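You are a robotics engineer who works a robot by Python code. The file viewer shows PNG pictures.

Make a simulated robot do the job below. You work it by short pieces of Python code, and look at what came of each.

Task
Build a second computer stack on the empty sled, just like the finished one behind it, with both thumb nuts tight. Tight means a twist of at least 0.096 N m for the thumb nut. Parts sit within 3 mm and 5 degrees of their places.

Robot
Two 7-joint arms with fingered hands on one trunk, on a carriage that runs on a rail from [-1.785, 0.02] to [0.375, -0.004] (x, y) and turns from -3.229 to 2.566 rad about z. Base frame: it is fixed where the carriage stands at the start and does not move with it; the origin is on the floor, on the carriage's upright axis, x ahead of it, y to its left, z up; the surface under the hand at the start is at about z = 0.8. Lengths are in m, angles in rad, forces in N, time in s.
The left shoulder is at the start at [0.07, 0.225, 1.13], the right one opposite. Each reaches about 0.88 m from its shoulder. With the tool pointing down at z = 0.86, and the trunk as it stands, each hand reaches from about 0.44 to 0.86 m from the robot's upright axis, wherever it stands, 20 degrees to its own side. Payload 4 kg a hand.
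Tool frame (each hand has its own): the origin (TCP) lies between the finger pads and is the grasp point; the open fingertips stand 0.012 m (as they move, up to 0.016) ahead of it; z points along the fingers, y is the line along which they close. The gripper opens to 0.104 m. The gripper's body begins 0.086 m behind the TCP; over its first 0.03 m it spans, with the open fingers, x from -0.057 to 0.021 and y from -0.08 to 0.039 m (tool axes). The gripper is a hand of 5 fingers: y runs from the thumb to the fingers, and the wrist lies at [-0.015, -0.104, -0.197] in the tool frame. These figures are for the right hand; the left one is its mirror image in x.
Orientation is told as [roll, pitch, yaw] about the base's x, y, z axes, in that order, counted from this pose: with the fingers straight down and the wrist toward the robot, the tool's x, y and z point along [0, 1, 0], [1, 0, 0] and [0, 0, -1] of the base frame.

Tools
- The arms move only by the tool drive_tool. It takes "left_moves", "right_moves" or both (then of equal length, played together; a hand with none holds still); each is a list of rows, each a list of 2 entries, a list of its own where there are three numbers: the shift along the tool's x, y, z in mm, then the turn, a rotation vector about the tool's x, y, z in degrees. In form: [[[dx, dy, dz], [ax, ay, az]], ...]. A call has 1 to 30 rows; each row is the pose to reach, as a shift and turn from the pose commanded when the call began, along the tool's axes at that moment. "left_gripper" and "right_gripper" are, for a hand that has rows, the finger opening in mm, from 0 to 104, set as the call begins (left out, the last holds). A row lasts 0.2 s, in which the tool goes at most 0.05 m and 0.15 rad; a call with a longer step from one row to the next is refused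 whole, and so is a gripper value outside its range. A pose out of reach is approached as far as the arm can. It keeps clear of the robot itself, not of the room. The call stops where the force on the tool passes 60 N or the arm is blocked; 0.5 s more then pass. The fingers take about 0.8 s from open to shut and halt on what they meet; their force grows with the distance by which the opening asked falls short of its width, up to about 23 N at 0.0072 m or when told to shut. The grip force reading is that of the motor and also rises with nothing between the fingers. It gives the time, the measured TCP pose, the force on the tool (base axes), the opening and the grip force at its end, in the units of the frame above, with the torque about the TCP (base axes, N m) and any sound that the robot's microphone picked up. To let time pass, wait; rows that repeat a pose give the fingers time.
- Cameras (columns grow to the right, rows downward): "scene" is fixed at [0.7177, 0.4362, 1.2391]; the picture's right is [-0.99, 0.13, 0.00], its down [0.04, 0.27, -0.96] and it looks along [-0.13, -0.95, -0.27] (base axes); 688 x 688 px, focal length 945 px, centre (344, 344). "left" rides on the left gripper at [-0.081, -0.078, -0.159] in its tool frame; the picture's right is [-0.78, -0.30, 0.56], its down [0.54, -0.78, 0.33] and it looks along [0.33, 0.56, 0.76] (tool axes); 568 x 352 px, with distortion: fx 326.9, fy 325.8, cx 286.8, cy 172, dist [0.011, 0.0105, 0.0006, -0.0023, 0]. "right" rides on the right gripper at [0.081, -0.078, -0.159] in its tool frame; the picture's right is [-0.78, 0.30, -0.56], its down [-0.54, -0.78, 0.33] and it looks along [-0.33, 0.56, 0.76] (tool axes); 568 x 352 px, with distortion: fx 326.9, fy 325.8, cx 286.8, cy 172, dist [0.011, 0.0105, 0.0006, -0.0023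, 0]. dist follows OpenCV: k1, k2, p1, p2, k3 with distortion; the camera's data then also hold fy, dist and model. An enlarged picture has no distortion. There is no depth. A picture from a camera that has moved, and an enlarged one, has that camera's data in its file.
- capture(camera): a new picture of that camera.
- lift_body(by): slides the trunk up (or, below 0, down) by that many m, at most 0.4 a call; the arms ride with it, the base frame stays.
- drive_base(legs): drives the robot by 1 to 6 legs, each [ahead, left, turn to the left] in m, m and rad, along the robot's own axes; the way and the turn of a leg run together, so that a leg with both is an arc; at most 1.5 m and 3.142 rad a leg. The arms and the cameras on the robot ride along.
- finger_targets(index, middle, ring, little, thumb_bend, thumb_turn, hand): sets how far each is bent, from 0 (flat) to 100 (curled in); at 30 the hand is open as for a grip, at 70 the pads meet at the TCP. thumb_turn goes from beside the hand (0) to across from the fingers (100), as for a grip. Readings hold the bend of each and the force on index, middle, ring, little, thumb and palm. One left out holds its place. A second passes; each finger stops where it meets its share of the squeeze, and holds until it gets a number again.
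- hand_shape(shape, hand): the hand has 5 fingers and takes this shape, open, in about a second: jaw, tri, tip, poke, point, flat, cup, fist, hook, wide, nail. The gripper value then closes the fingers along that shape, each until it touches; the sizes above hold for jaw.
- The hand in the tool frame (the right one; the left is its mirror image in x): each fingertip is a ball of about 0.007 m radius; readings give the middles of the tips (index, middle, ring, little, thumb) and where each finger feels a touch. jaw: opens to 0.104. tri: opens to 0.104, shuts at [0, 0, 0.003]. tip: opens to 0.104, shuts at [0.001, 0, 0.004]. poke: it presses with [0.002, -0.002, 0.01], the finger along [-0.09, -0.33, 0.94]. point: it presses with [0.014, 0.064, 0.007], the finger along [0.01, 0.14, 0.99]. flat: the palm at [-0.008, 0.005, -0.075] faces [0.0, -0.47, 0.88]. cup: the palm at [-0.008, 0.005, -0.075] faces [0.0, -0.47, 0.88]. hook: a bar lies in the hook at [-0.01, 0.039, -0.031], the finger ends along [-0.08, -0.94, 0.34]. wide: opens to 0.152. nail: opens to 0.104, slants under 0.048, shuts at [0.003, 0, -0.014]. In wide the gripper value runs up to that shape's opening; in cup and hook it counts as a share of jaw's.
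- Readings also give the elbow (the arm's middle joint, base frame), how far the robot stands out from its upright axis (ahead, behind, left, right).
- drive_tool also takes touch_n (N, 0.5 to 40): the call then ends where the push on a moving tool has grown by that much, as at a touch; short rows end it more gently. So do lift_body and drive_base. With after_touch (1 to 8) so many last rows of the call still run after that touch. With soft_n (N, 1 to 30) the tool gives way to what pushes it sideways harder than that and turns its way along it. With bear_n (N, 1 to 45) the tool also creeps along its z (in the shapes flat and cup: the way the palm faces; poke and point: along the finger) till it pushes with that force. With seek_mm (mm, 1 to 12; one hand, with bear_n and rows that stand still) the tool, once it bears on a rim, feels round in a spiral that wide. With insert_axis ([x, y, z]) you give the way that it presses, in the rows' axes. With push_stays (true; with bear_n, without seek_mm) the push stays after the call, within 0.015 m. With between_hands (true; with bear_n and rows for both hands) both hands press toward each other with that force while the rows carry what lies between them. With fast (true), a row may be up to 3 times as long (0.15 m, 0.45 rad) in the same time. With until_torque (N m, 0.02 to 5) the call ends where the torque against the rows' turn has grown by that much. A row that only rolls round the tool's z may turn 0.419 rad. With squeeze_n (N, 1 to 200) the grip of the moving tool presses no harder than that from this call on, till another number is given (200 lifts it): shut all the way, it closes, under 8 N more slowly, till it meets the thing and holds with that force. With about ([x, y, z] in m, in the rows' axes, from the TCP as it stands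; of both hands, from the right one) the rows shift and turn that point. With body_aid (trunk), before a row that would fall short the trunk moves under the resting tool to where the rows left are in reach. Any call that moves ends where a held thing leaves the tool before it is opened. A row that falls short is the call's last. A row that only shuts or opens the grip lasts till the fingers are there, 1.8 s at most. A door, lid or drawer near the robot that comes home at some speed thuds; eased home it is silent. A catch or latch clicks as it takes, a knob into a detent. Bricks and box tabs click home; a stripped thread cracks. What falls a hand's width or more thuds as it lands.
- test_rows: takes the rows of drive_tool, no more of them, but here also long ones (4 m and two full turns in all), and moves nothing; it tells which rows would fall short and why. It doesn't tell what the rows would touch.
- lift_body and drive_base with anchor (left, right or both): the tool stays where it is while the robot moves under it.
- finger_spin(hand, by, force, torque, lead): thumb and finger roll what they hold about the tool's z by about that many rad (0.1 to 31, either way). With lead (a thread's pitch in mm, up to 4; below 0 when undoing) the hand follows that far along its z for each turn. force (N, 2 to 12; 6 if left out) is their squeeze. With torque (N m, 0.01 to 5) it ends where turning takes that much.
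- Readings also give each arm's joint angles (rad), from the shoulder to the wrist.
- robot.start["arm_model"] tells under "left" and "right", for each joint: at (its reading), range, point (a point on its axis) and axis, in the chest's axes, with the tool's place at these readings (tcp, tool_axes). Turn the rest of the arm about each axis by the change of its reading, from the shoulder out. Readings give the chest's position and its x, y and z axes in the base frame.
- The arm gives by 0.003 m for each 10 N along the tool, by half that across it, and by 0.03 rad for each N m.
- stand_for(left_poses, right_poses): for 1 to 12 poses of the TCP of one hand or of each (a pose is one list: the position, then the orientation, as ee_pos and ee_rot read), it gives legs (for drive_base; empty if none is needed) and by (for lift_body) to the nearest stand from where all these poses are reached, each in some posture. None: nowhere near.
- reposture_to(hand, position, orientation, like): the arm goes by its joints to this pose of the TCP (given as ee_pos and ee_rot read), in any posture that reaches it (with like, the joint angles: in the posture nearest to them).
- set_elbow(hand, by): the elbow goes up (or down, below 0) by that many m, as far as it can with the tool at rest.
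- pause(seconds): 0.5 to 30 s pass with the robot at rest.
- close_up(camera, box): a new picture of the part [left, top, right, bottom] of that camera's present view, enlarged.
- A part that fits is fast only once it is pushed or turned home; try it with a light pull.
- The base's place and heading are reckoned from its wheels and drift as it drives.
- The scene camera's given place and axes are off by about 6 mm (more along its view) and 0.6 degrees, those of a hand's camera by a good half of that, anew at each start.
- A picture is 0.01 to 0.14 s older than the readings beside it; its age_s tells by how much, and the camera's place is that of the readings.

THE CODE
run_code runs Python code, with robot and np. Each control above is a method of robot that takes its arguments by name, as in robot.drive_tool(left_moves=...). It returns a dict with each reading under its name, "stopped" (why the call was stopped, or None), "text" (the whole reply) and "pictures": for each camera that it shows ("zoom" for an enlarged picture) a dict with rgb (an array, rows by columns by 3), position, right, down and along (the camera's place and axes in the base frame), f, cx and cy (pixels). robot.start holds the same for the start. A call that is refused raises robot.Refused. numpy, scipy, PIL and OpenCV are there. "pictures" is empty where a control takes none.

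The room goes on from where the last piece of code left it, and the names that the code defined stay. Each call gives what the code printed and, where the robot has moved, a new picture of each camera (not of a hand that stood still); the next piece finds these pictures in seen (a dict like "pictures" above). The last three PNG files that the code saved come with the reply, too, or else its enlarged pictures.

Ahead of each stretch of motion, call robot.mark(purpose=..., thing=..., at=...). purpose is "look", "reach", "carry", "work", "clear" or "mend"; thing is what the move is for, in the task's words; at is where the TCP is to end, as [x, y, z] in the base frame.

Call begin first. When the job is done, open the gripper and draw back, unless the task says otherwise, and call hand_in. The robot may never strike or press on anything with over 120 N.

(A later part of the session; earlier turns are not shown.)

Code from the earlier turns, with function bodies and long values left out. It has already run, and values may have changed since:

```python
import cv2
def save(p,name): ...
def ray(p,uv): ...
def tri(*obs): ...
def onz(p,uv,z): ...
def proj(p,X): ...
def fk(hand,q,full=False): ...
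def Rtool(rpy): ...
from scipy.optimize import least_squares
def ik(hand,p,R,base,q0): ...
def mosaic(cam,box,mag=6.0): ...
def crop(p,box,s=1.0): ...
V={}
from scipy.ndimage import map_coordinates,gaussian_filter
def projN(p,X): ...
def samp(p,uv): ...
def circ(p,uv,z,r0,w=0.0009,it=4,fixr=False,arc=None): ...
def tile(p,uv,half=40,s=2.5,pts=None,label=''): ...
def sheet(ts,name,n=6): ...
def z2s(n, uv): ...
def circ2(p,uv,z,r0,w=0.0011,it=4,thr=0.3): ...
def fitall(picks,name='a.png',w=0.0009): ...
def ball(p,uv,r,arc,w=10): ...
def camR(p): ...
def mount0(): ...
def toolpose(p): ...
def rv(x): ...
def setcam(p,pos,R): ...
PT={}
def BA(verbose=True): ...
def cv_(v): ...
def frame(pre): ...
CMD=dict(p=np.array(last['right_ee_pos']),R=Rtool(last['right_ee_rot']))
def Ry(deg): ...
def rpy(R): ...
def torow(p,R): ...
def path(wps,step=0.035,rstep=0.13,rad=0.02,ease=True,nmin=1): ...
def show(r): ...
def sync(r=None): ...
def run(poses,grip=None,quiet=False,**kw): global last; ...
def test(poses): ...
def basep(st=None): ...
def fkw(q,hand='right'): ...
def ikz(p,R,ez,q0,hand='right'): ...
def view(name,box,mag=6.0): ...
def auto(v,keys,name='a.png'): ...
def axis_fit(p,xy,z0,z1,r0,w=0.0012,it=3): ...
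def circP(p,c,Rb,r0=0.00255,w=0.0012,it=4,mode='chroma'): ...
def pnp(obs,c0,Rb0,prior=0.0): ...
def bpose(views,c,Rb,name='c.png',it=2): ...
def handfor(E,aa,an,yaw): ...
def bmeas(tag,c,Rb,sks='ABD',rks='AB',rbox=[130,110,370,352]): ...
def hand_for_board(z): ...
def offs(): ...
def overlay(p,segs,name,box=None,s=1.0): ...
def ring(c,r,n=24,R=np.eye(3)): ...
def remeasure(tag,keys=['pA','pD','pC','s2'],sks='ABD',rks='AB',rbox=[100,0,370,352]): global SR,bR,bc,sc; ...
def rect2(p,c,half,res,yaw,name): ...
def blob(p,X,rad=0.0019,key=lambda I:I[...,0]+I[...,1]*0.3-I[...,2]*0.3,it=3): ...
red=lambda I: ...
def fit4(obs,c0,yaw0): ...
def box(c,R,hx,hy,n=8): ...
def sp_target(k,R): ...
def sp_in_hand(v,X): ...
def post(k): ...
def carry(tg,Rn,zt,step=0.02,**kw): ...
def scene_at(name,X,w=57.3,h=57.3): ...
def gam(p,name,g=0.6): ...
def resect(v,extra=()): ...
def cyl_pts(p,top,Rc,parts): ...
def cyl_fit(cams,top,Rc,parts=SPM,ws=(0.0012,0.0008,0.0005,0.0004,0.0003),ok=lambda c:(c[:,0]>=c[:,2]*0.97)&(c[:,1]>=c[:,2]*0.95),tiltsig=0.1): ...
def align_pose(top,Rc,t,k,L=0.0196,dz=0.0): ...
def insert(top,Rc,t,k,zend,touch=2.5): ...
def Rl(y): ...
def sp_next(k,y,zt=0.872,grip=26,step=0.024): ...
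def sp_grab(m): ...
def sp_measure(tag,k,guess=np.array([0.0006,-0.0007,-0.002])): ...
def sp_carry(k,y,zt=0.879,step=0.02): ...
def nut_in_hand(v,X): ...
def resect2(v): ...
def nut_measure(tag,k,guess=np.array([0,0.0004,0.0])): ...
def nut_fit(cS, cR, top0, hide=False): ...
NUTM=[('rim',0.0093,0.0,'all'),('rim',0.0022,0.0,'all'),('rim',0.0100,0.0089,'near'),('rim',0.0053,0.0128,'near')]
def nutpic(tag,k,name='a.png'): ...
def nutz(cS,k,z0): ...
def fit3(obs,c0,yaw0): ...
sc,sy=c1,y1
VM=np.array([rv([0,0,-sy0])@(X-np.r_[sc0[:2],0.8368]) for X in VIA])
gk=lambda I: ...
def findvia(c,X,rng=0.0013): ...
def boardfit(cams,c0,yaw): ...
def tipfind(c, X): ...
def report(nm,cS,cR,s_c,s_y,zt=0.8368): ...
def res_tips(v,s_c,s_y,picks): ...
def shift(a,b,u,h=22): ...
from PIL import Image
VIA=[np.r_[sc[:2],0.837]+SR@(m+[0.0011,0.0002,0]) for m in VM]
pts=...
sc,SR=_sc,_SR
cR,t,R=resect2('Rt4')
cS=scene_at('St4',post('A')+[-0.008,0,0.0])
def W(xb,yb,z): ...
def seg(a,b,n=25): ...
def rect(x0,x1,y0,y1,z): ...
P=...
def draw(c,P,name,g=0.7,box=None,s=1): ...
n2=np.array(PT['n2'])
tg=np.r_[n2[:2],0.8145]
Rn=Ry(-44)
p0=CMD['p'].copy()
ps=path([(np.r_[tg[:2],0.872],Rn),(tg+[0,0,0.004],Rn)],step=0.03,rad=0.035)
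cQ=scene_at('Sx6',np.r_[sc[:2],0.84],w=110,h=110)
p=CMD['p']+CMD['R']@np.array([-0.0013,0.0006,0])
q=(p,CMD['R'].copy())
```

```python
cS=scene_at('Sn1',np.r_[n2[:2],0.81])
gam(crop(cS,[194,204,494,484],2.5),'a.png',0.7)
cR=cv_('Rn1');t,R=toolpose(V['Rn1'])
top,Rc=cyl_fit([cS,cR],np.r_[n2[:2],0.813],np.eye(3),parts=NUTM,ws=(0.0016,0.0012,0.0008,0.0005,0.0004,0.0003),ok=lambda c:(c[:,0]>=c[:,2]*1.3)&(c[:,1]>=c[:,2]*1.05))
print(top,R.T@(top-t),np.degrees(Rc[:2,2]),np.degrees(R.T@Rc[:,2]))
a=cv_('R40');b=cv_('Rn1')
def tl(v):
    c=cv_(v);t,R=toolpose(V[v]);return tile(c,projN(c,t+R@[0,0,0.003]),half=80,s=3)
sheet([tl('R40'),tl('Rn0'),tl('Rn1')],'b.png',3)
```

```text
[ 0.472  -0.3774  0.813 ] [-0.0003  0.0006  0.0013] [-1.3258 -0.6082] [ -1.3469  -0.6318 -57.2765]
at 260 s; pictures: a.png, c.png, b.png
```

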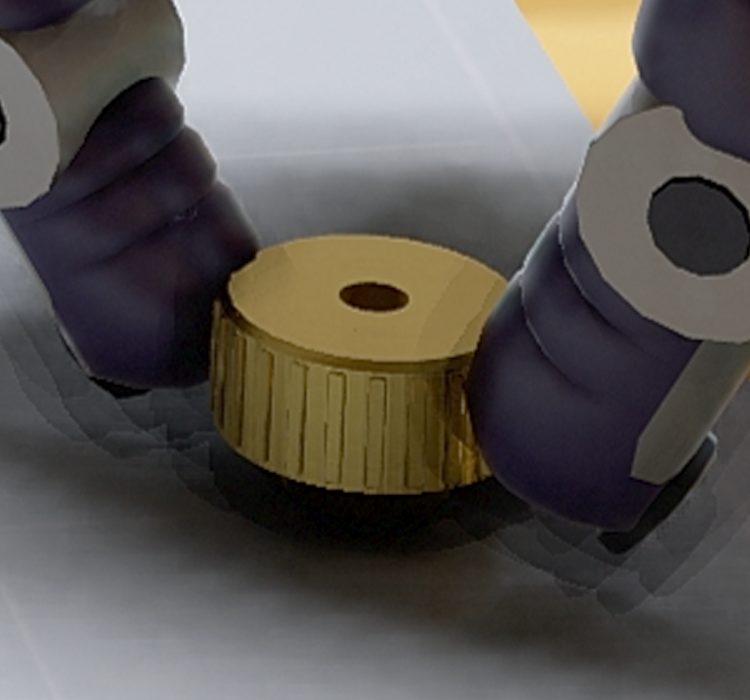

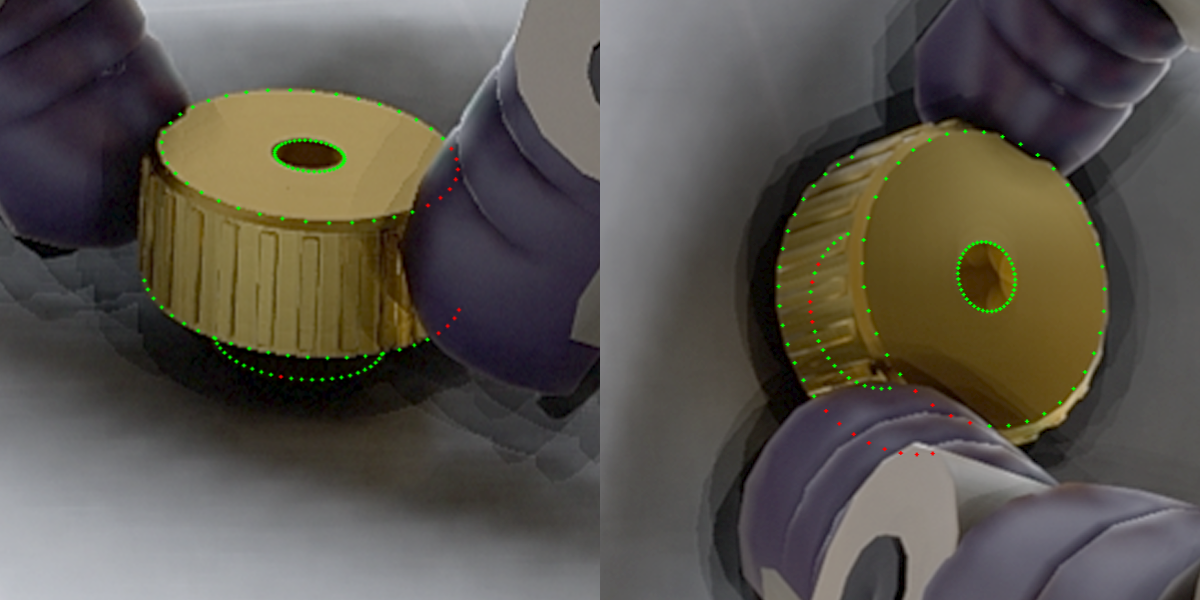

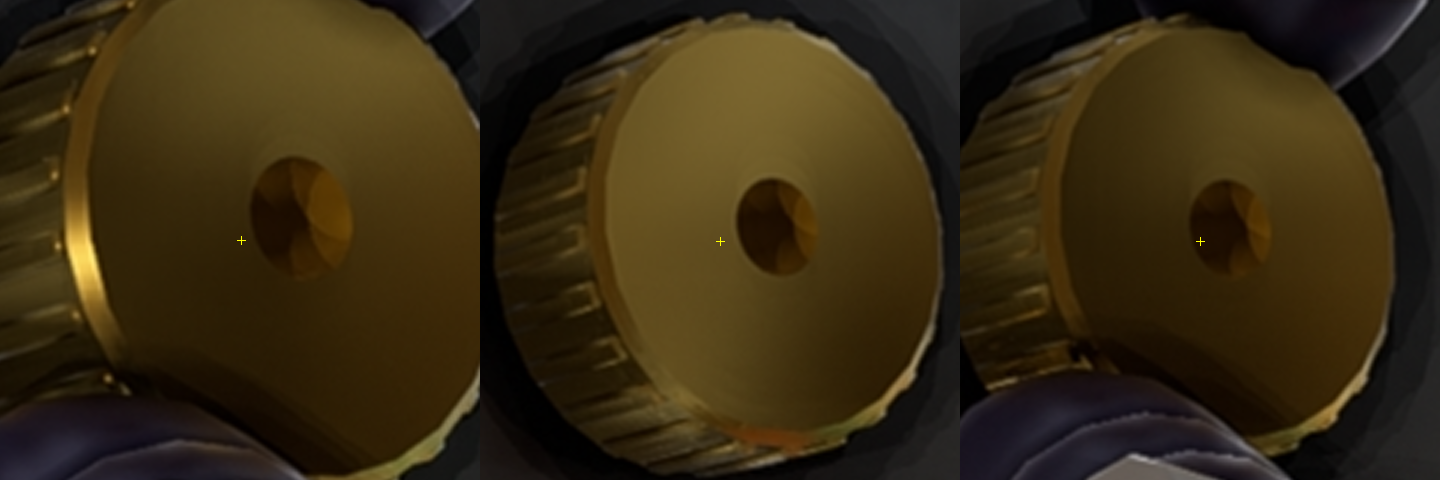

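```python
NB2=np.array([0.0,0.0003,0.0138])
Rn=Ry(-44)
tg=post('A')+[0,0,0.003]-Rn@NB2
robot.mark(purpose='carry',thing='second thumb nut',at=tg.tolist())
r=carry(tg,Rn,0.884,step=0.025)
print(r['text'].count('heard'))
top,Rc,t,R=nut_measure('a1','A',guess=np.array([0,0.0003,0.001]))
gam(crop(cv_('Sa1'),[144,154,544,534],2.2),'a.png',0.7);gam(V['Ra1'],'b.png',0.7)
```

```text
t 264.3 stopped: None | pos [0.7072, -0.3854, 0.8613] rot deg [  0.06   0.11 -44.06] | cmd [ 0.7083 -0.3832  0.8617] [  0.   0. -44.]
  F [-0.2, 0.2, -0.2] T [0.01, -0.01, -0.01] gap 0.0226 grip 5.1 ff [2.6, 0.0, 0.0, 0.1, 2.7, 0.0] bend [64.0, 100.0, 100.0, 100.0, 62.0, 100.0]
  tips [[0.0014, 0.0153, 0.0033], [-0.0075, -0.0031, -0.0576], [-0.0251, -0.005, -0.0642], [-0.037, -0.0055, -0.0691], [0.0004, -0.0167, 0.0022]] 
  q [1.583, 0.407, -1.836, 1.58, 0.911, -1.272, 1.609] elbow [0.3642, -0.4931, 1.1398] chest [0.196, -0.002, 1.1416]
  >> ['right_touch: [[0.0005, 0.0108, 0.0028], -, -, -, [-0.0011, -0.0085, 0.0014]]', "right joints allow a turn about the tool's z of: [1.92, -2.618]"]
0
resect 5 [ 1.2878 -0.2211 -0.5053  0.0662 -0.1432  0.8586] rms 0.048673203775313256
top [ 0.7083 -0.3857  0.8593] in tool [-0.0005  0.0006  0.0015] axis tilt deg [ 0.2358 -1.4399] bottom - post mm [-0.2734 -1.9073  1.5876]
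at 264 s; pictures: scene, right, c.png, a.png, b.png
```

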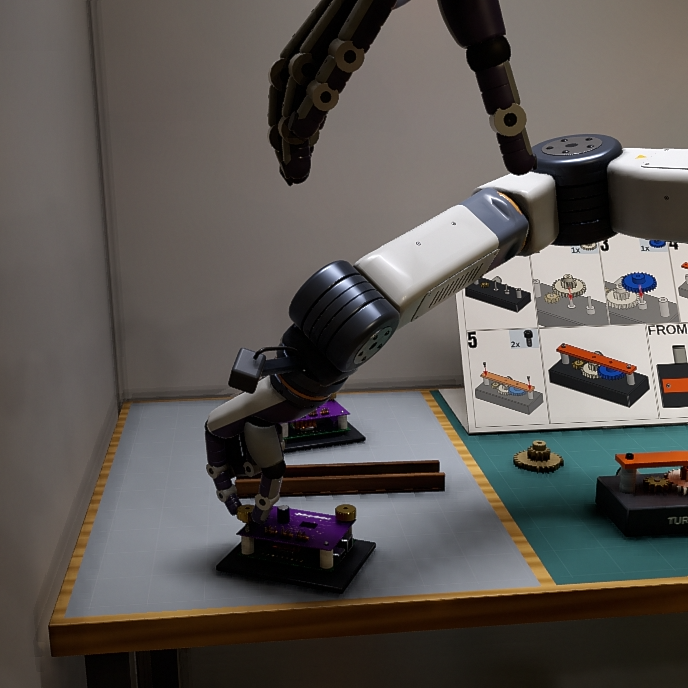

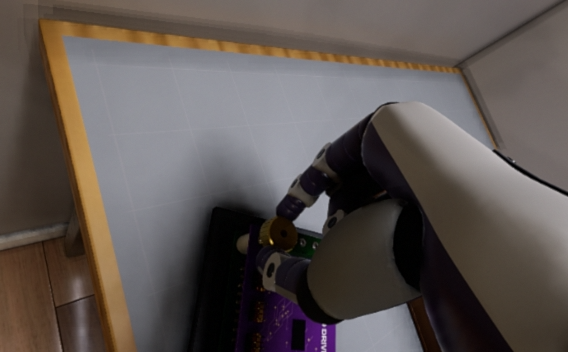

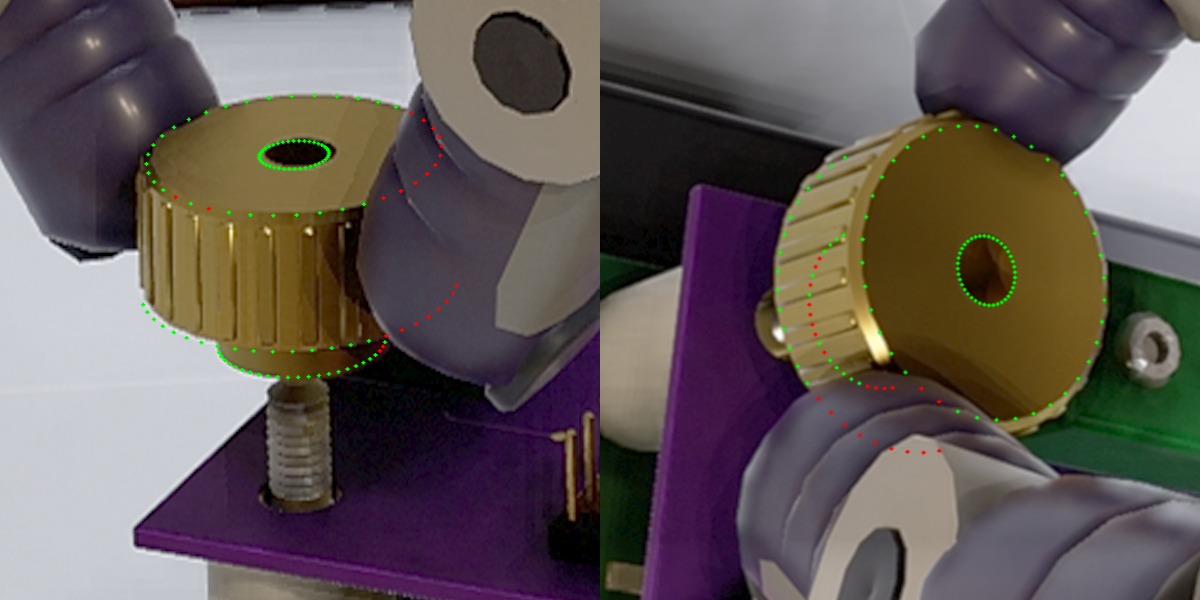

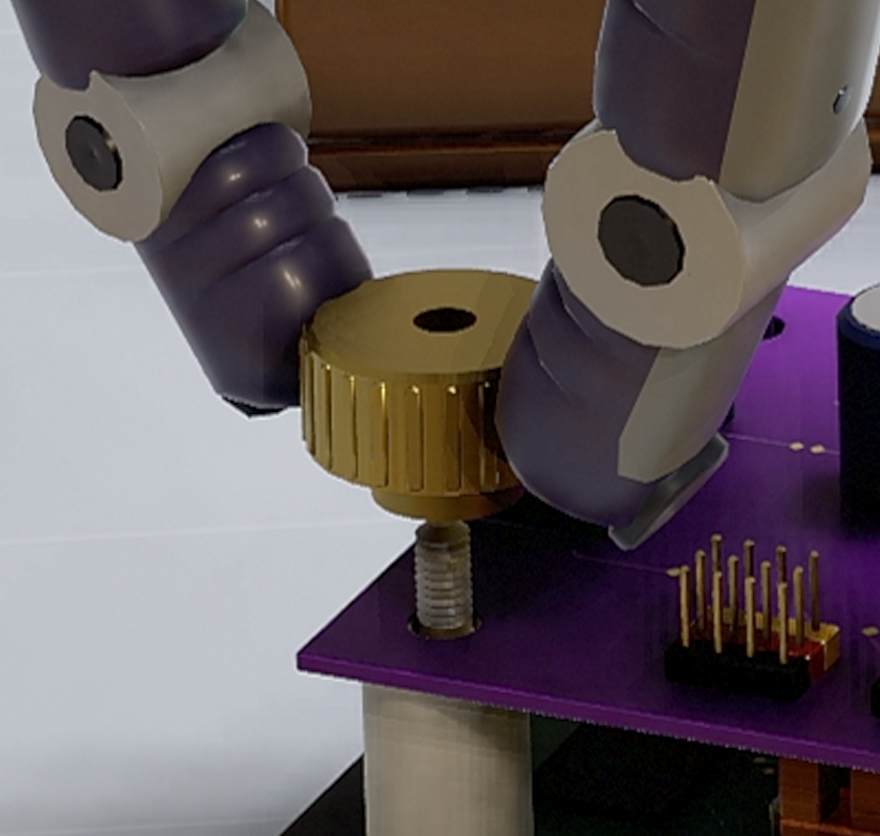

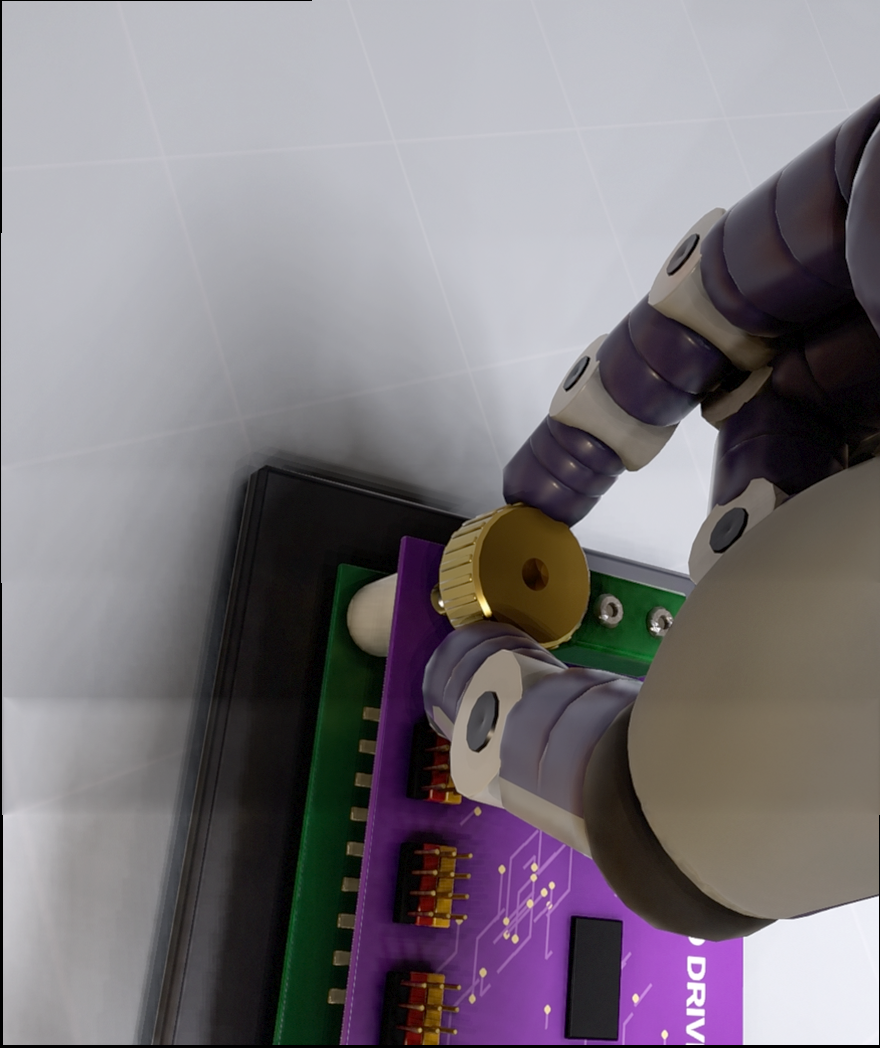

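```python
def board_fit(v,VI):
    c=cv_(v);key=lambda I:I[...,1];obs=[]
    for m,X in zip(VM,VI):
        g=np.linspace(-0.0016,0.0016,33);P=X+g[None,:,None]*np.array([1.,0,0])+g[:,None,None]*np.array([0,1.,0])
        A=gaussian_filter(key(samp(c,projN(c,P))),3);i,j=np.unravel_index(A.argmax(),A.shape)
        ub=blob(c,P[i,j],0.0012,key,3);Xb=onz(c,ub,X[2]);obs.append((m,Xb))
    def f(x): return np.concatenate([((np.r_[x[:2],0.837]+rv([0,0,x[2]])@m-Xb)[:2])*[1,0.5]/0.0001 for m,Xb in obs])
    s=least_squares(f,np.r_[sc[:2],sy],x_scale=0.001,loss='cauchy')
    res=np.abs(s.fun).reshape(-1,2).max(1);print(v,'centre off mm',SR.T@np.r_[s.x[:2]-sc[:2],0]*1000,'yaw',np.degrees(s.x[2]-sy),'inl',(res<2).sum(),len(res))
    return s.x
for v in ['Sx1','Sx3','Sx5','Sx6']: xb=board_fit(v,VIA)
VIA=[np.r_[xb[:2],0.837]+rv([0,0,xb[2]])@m for m in VM]
view('Ra1b',[180,200,380,352],5.0)
for v in ['Ra1','Ra1b']:
    cR,t,R=resect2(v);cS=cv_('Sa1')
    top,Rc=cyl_fit([cS,cR],t+R@[0,0.0003,0.001],np.eye(3),parts=NUTM,ws=(0.0016,0.0012,0.0008,0.0005,0.0004,0.0003),ok=lambda c:(c[:,0]>=c[:,2]*1.3)&(c[:,1]>=c[:,2]*1.05))
    print(v,t,'top',top,R.T@(top-t),np.degrees(Rc[:2,2]),'bottom-post',(top-Rc[:,2]*0.0128-post('A'))*1000)
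P=np.concatenate([rect(34.3,46.3,-11.6,10.2,0.849),np.array(VIA),post('A')+ring([0,0,0],0.002,16),post('A')+[0,0,-0.0079]+ring([0,0,0],0.002,16),rect(-63,63,-48.5,48.5,0.8065)])
cR,t,R=resect2('Ra1');draw(cR,P,'b.png',box=[150,430,780,1048],s=1.7)
```

```text
Sx1 centre off mm [ 1.2511 -0.1306  0.    ] yaw 0.2682679193303179 inl 14 17
Sx3 centre off mm [ 0.7414 -0.0154  0.    ] yaw 0.18067422534826394 inl 14 17
Sx5 centre off mm [0.5976 0.3267 0.    ] yaw -0.34529126631921403 inl 14 17
Sx6 centre off mm [0.5035 0.6685 0.    ] yaw -0.29263643402315564 inl 13 17
resect 5 [ 0.9678  0.349  -0.682   0.0619 -0.2151  0.0246] rms 0.011604224226049807
Ra1 [ 0.7079 -0.3843  0.8606] top [ 0.7081 -0.3846  0.8599] [-0.0001  0.0003  0.0008] [-1.3313 -1.4799] bottom-post [-0.2122 -0.8289  2.1664]
resect 5 [ 0.9748  0.3539 -0.6626  0.1002 -0.1988  0.0886] rms 0.02147908768800315
Ra1b [ 0.7079 -0.3843  0.8607] top [ 0.7081 -0.3846  0.8598] [-0.0001  0.0003  0.0008] [-1.5324 -1.2644] bottom-post [-0.1507 -0.9178  2.1284]
resect 5 [ 0.9678  0.349  -0.682   0.0619 -0.2151  0.0246] rms 0.011604224226049807
at 264 s; pictures: c.png, b.png
```

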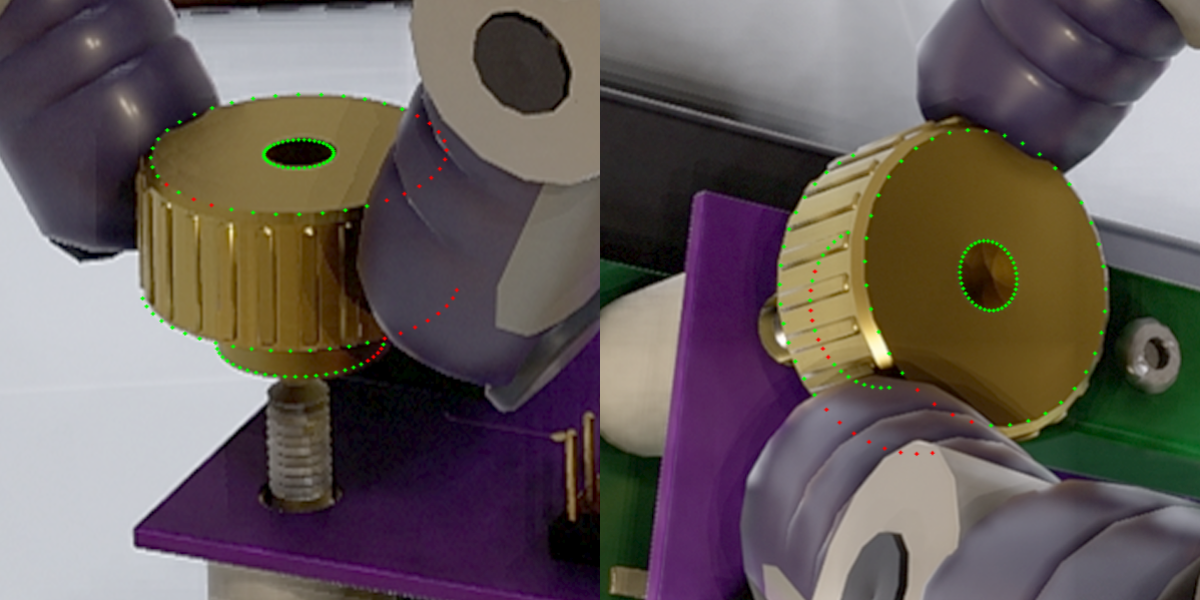

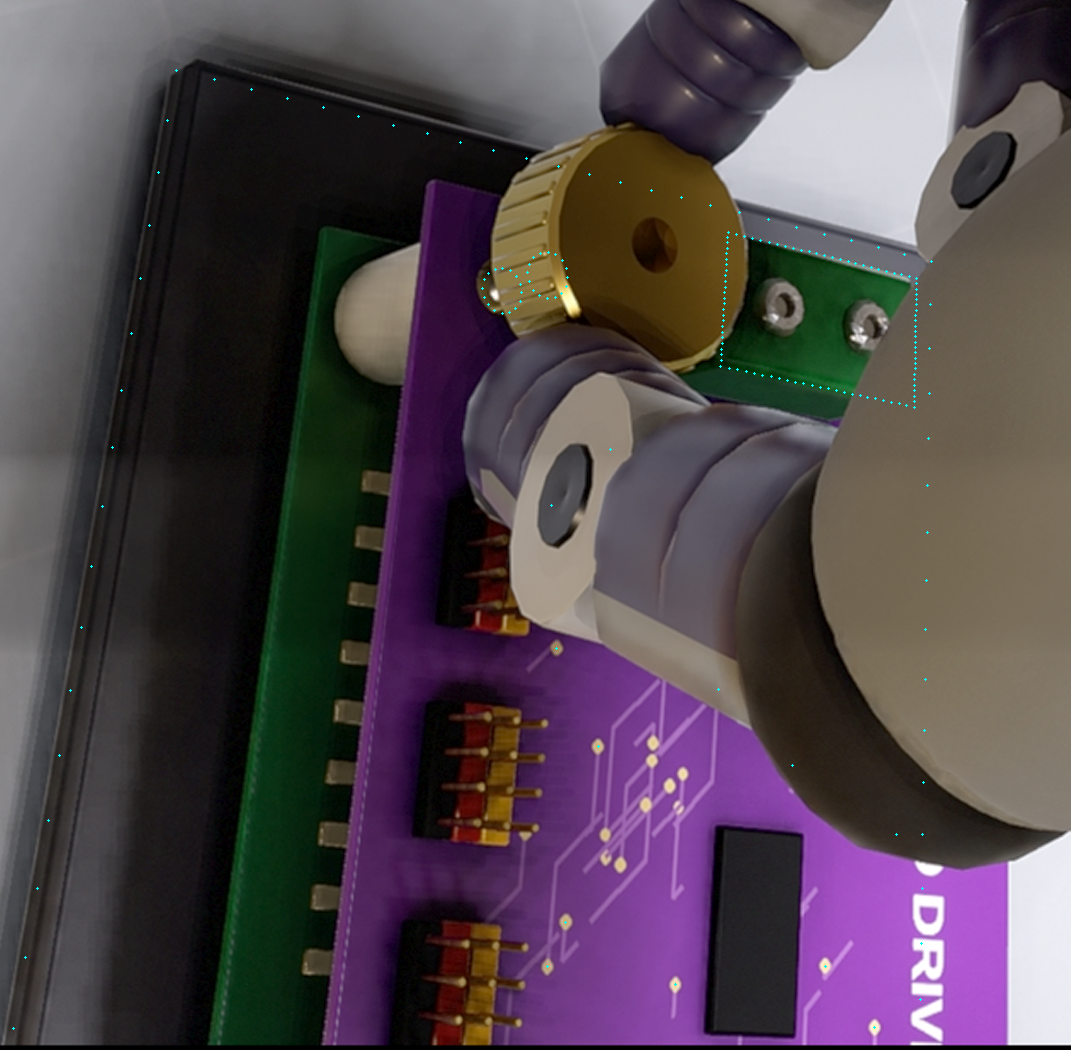

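```python
p=CMD['p']+[0.0002,0.00085,0]
robot.mark(purpose='carry',thing='second thumb nut',at=(p+[0,0,-0.006]).tolist())
ps=[(p+[0,0,-0.0003],Rn)]+[(p+[0,0,-z*0.001],Rn) for z in (1.2,2.2,3.2,4.2,5.2,6.0,6.7)]
r=run(ps,touch_n=1.5)
cS=nutpic('a2','A');nutz(cS,'A',0.855)
```

```text
t 266.4 stopped: stopped in row 8 (right hand): the force on the tool changed by as much as was asked; the commanded pose now lies on the row's line, as far along as the tool got | pos [0.7077, -0.3826, 0.8567] rot deg [  0.06   0.11 -44.06] | cmd [ 0.7085 -0.3824  0.855 ] [  0.   0. -44.]
  F [0.5, -0.4, -0.4] T [0.02, 0.0, -0.03] gap 0.0226 grip 4.8 ff [3.3, 0.0, 0.1, 0.1, 2.8, 0.0] bend [64.0, 100.0, 100.0, 100.0, 62.0, 100.0]
  tips [[0.0014, 0.0153, 0.0033], [-0.0075, -0.0031, -0.0576], [-0.0251, -0.005, -0.0642], [-0.037, -0.0055, -0.0691], [0.0004, -0.0167, 0.0022]] 
  q [1.576, 0.401, -1.836, 1.576, 0.902, -1.272, 1.614] elbow [0.3672, -0.4925, 1.136] chest [0.1958, -0.0022, 1.1416]
  >> ['right_touch: [[0.0013, 0.01, 0.0028], -, -, -, [-0.0006, -0.0093, 0.0019]]', "right joints allow a turn about the tool's z of: [1.745, -2.618]", "stopped in row 8 (right hand): the force on the tool changed by as much as was asked; the commanded pose now lies on the row's line, as far along as the tool got"]
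nut top z 0.85623 dx mm 0.06 r 2.34
at 267 s; pictures: scene, right, a.png
```

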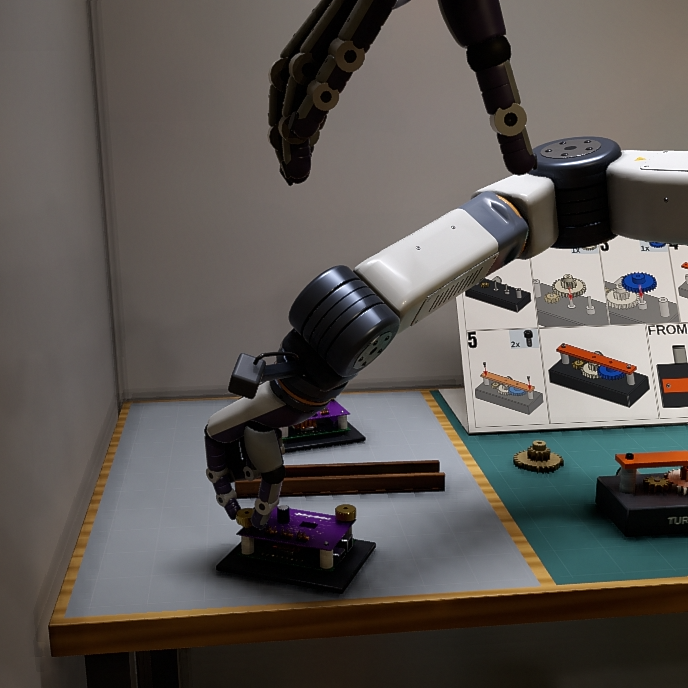

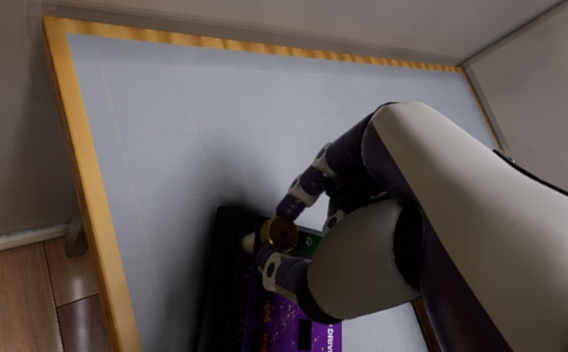

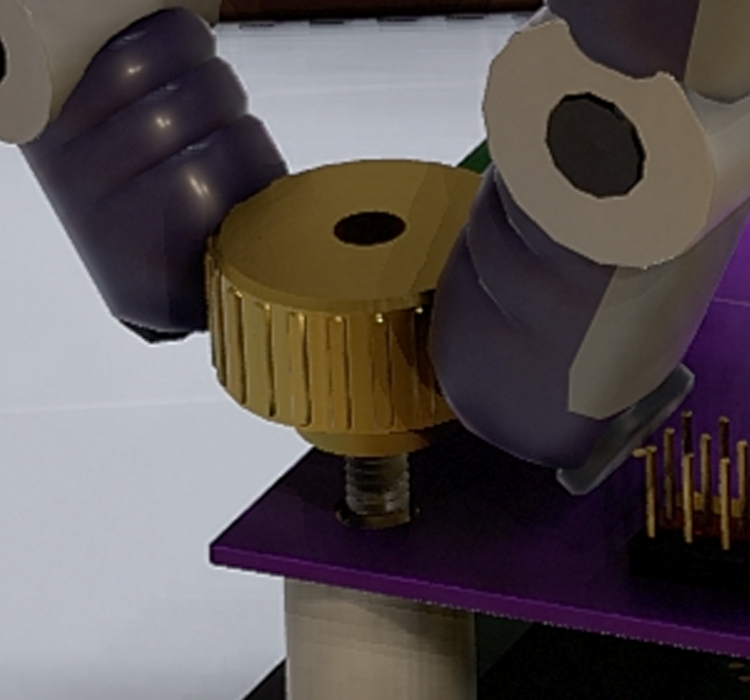

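```python
view('Ra2',[180,170,380,352],5.0)
cR,t,R=resect2('Ra2');cS=cv_('Sa2')
for g in ([0,0,0],[np.radians(-5),np.radians(5),0]):
    top,Rc=cyl_fit([cS,cR],t+R@[0,0.0003,0.001],rv(g),parts=NUTM,ws=(0.0016,0.0012,0.0008,0.0005,0.0004,0.0003),ok=lambda c:(c[:,0]>=c[:,2]*1.3)&(c[:,1]>=c[:,2]*1.05))
    print(t,'top',top,R.T@(top-t),'tilt',np.degrees(Rc[:2,2]),'tool',np.degrees(R.T@Rc[:,2])[:2],'top-post',(top-post('A'))*1000,'bottom-post',(top-Rc[:,2]*0.0128-post('A'))*1000)
for k in ('postA','plate','corner A'): pass
cQ=scene_at('Sx7',np.r_[sc[:2],0.84],w=110,h=110)
for k in ('plate','corner A','corner D','nut'): print(k,shift(cv_('Sx6'),cv_('Sx7'),pts[k]))
draw(cR,np.concatenate([post('A')+[0,0,-0.0079]+ring([0,0,0],0.002,16),np.array(VIA)]),'b.png',box=[200,60,760,620],s=1.7)
```

```text
resect 6 [ 0.8203 -0.3157  0.0691 -0.0392 -0.0454 -0.1419] rms 0.01337818637284955
[ 0.7084 -0.3826  0.8567] top [ 0.7088 -0.3826  0.8566] [0.0003 0.0002 0.0001] tilt [0.302  2.3728] tool [ 1.9166 -1.5224] top-post [ 0.2082  0.8436 11.7142] bottom-post [ 0.1407  0.3136 -1.0747]
[ 0.7084 -0.3826  0.8567] top [ 0.7088 -0.3826  0.8566] [0.0002 0.0002 0.0001] tilt [0.4712 2.4057] tool [ 2.058  -1.4236] top-post [ 0.197   0.825  11.6998] bottom-post [ 0.0917  0.2876 -1.0885]
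plate [-0.12999999523162842, -0.029999999329447746]
corner A [0.07000000029802322, -0.019999999552965164]
corner D [0.07000000029802322, -0.07999999821186066]
nut [0.009999999776482582, -0.009999999776482582]
at 267 s; pictures: c.png, b.png
```

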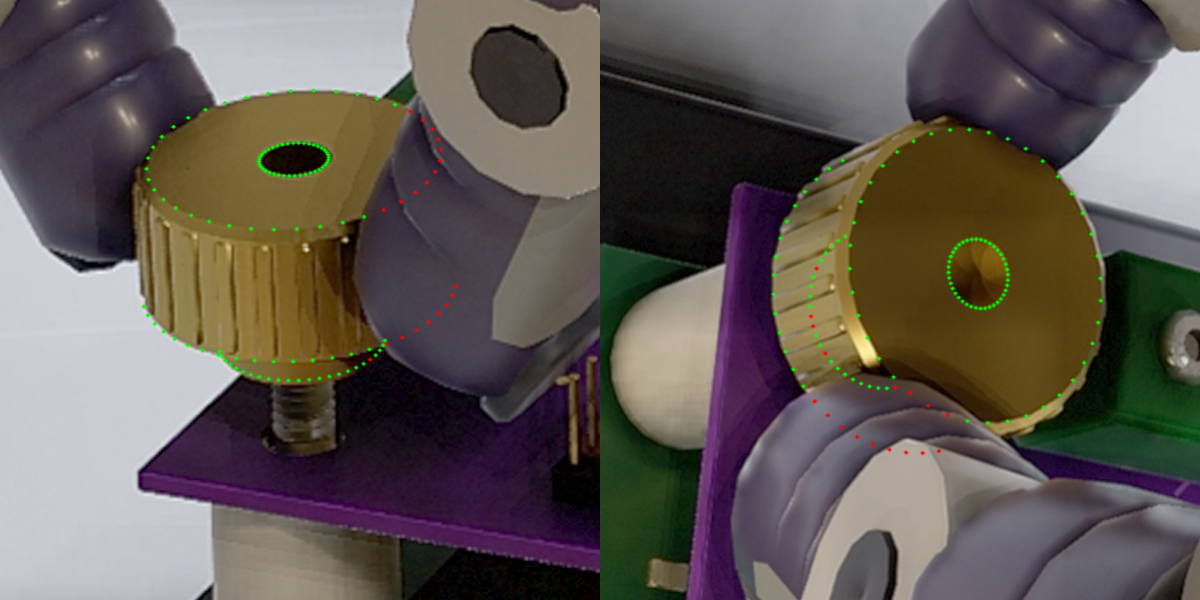

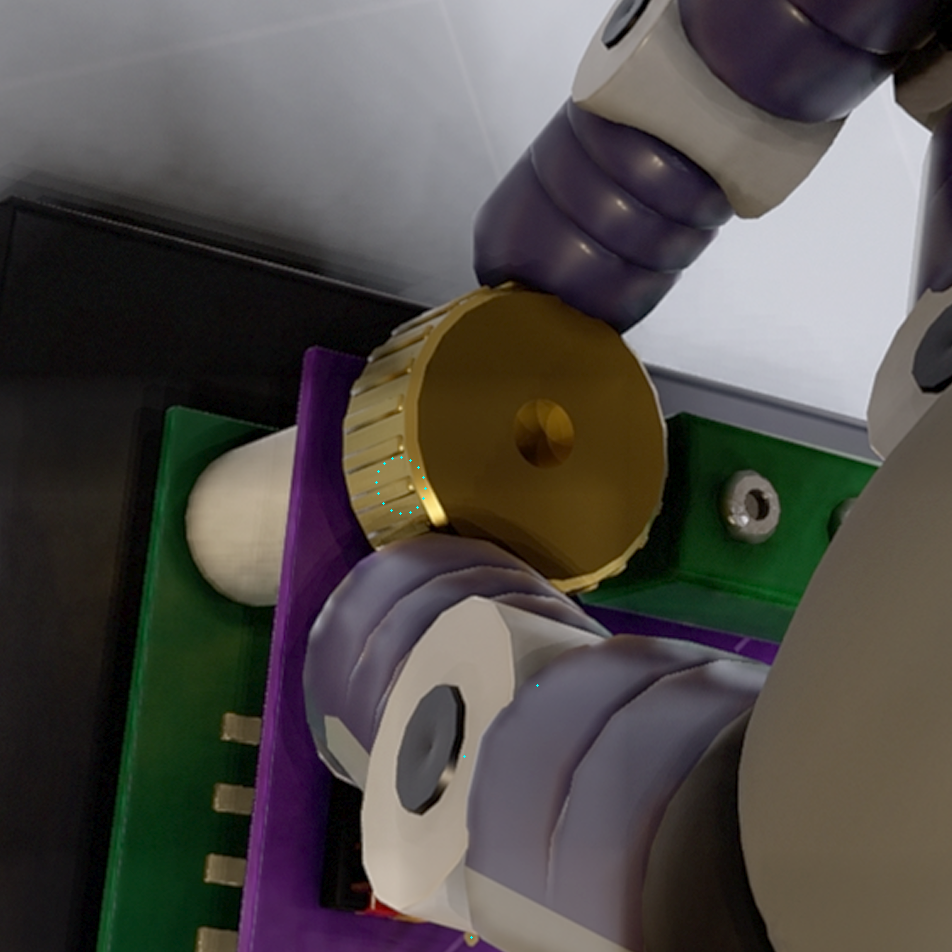

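```python
CMD['p']=np.array([0.7085,-0.3824,0.8570])
p=CMD['p']+[-0.0002,-0.0008,0]
robot.mark(purpose='carry',thing='second thumb nut',at=(p+[0,0,-0.003]).tolist())
ps=[(p,Ry(-44.5)),(p+[0,0,-0.0003],Ry(-46))]+[(p+[0,0,-z*0.001],Ry(-46-z*1.2)) for z in (1.0,1.7,2.4,3.0,3.5)]
r=run(ps,touch_n=2.0)
def nm(tag):
    cS=nutpic(tag,'A');view('R'+tag,[180,170,380,352],5.0)
    cR,t,R=resect2('R'+tag)
    top,Rc=cyl_fit([cS,cR],t+R@[0,0.0003,0.000],np.eye(3),parts=NUTM,ws=(0.0016,0.0012,0.0008,0.0005,0.0004,0.0003),ok=lambda c:(c[:,0]>=c[:,2]*1.3)&(c[:,1]>=c[:,2]*1.05))
    print(t,'top',top,R.T@(top-t),'tilt',np.degrees(Rc[:2,2]),'top-post',(top-post('A'))*1000,'bottom-post',(top-Rc[:,2]*0.0128-post('A'))*1000)
    nutz(cS,'A',0.855);return cR,t,R
nm('a3');
```

```text
t 269.0 stopped: stopped in row 7 (right hand): the force on the tool changed by as much as was asked; the commanded pose now lies on the row's line, as far along as the tool got | pos [0.7065, -0.3833, 0.8542] rot deg [  0.11   0.11 -49.45] | cmd [ 0.7083 -0.3832  0.8535] [  0.    0.  -50.2]
  F [0.1, -0.1, 1.5] T [0.0, 0.0, 0.03] gap 0.0226 grip 5.1 ff [3.2, 0.1, 0.1, 0.0, 5.0, 0.0] bend [64.0, 100.0, 100.0, 100.0, 62.0, 100.0]
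  tips [[0.0007, 0.0164, 0.0029], [-0.0075, -0.0031, -0.0576], [-0.0251, -0.005, -0.0642], [-0.037, -0.0055, -0.0691], [-0.0004, -0.0149, 0.002]] 
  q [1.562, 0.377, -1.826, 1.552, 0.904, -1.332, 1.686] elbow [0.3731, -0.488, 1.1353] chest [0.1959, -0.0021, 1.1416]
  >> ['right_touch: [[0.0009, 0.01, 0.0025], -, -, -, [-0.0013, -0.011, 0.0036]]', "right joints allow a turn about the tool's z of: [1.745, -2.618]", 'heard: snap', "stopped in row 7 (right hand): the force on the tool changed by as much as was asked; the commanded pose now lies on the row's line, as far along as the tool got"]
resect 6 [ 1.5747 -0.5535  0.1157 -0.0693 -0.002  -0.2449] rms 0.01512030047027086
[ 0.7084 -0.3837  0.8544] top [ 0.7089 -0.3842  0.8538] [0.     0.0008 0.0006] tilt [-0.6038  0.251 ] top-post [ 0.3269 -0.8082  8.9003] bottom-post [ 0.4618 -0.8643 -3.8989]
nut top z 0.8542 dx mm 0.15 r 2.26
at 269 s; pictures: scene, right, a.png, c.png
```

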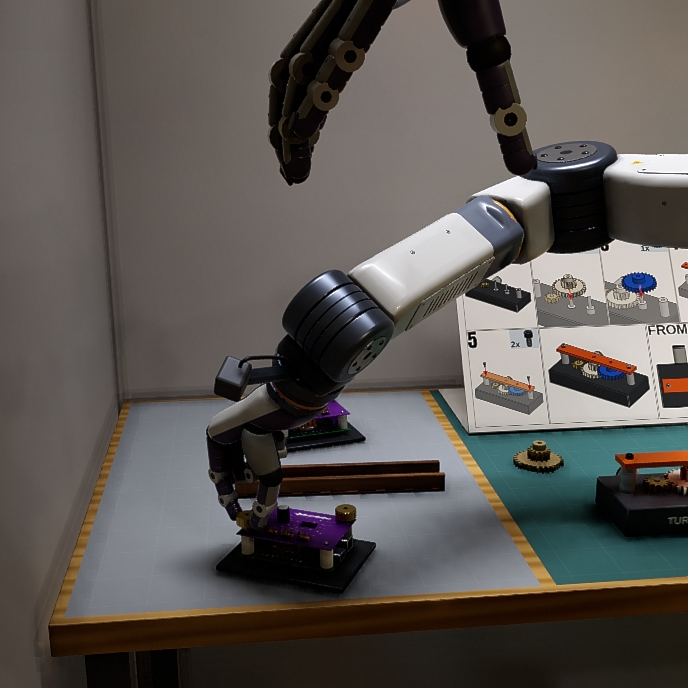

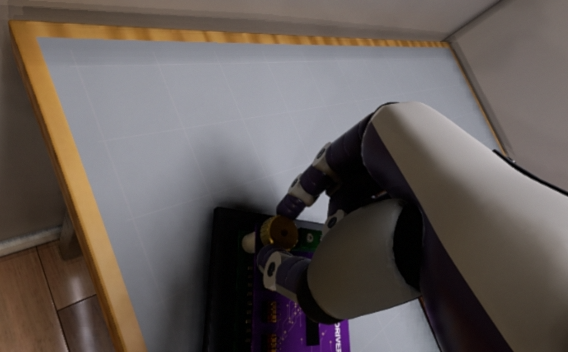

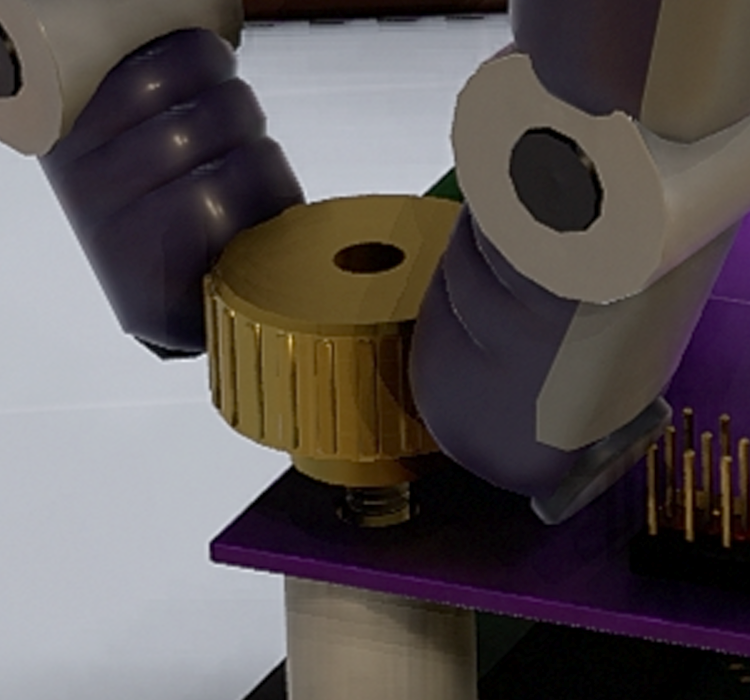

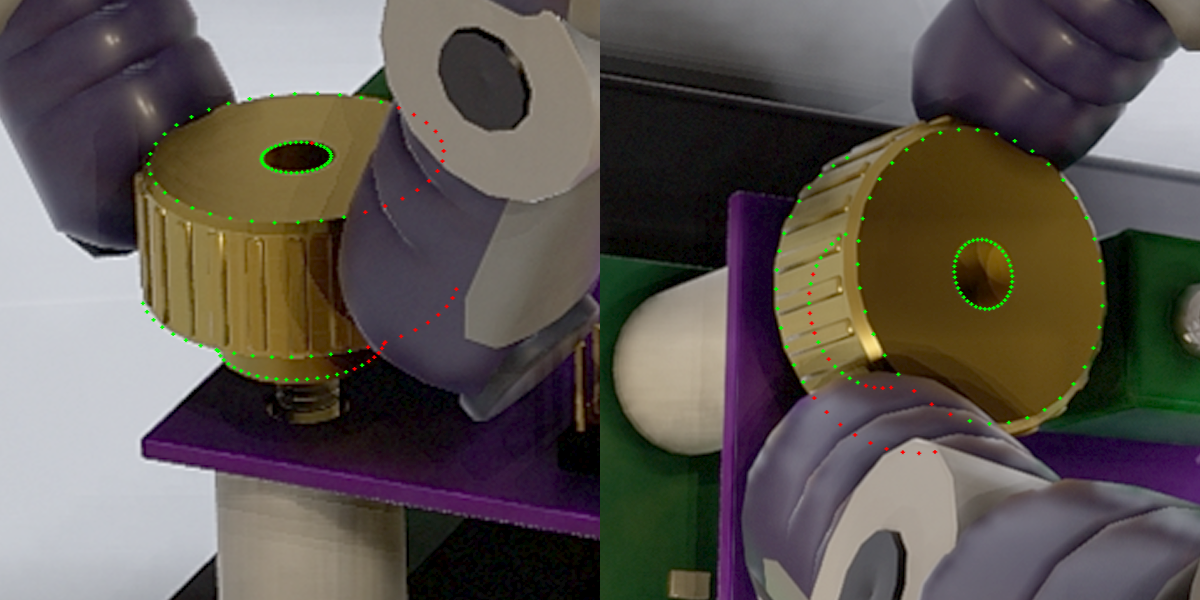

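```python
CMD['p']=np.array([0.7083,-0.3832,0.8541]);CMD['R']=Ry(-49.5)
p=CMD['p'].copy()
robot.mark(purpose='work',thing='second thumb nut',at=p.tolist())
ps=[(p,Ry(-49.5-3*i)) for i in range(1,8)]
r=run(ps,bear_n=2,until_torque=0.08)
nm('a4');
```

```text
t 270.9 stopped: None | pos [0.7086, -0.3827, 0.853] rot deg [  0.11   0.34 -70.42] | cmd [ 0.7083 -0.3832  0.8541] [  0.    0.  -70.5]
  F [0.6, -0.2, 1.9] T [0.02, 0.0, 0.04] gap 0.0226 grip 4.9 ff [3.5, 0.0, 0.0, 0.0, 3.0, 0.1] bend [64.0, 100.0, 100.0, 100.0, 62.0, 100.0]
  tips [[0.0013, 0.0148, 0.0026], [-0.0075, -0.0031, -0.0576], [-0.0251, -0.005, -0.0642], [-0.037, -0.0055, -0.0691], [-0.0004, -0.0149, 0.002]] 
  q [1.525, 0.272, -1.778, 1.426, 0.949, -1.56, 1.941] elbow [0.3953, -0.4598, 1.1222] chest [0.196, -0.0021, 1.1416]
  >> ['right_touch: [[0.0007, 0.0105, 0.003], -, -, -, [0.0007, -0.0091, 0.0023]]', "right joints allow a turn about the tool's z of: [1.396, -2.967]", 'heard: pop']
resect 5 [ 0.1746 -1.437   0.2963 -0.1975  0.1436 -0.3247] rms 0.029562679361179928
[ 0.7085 -0.3839  0.8534] top [ 0.7088 -0.3845  0.8536] [ 0.0001  0.0007 -0.0002] tilt [-0.9473  1.556 ] top-post [ 0.2799 -1.0898  8.7444] bottom-post [ 0.4915 -1.4374 -4.0491]
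nut top z 0.84488 dx mm -0.25 r 2.82
at 275 s; pictures: scene, right, a.png, c.png
```

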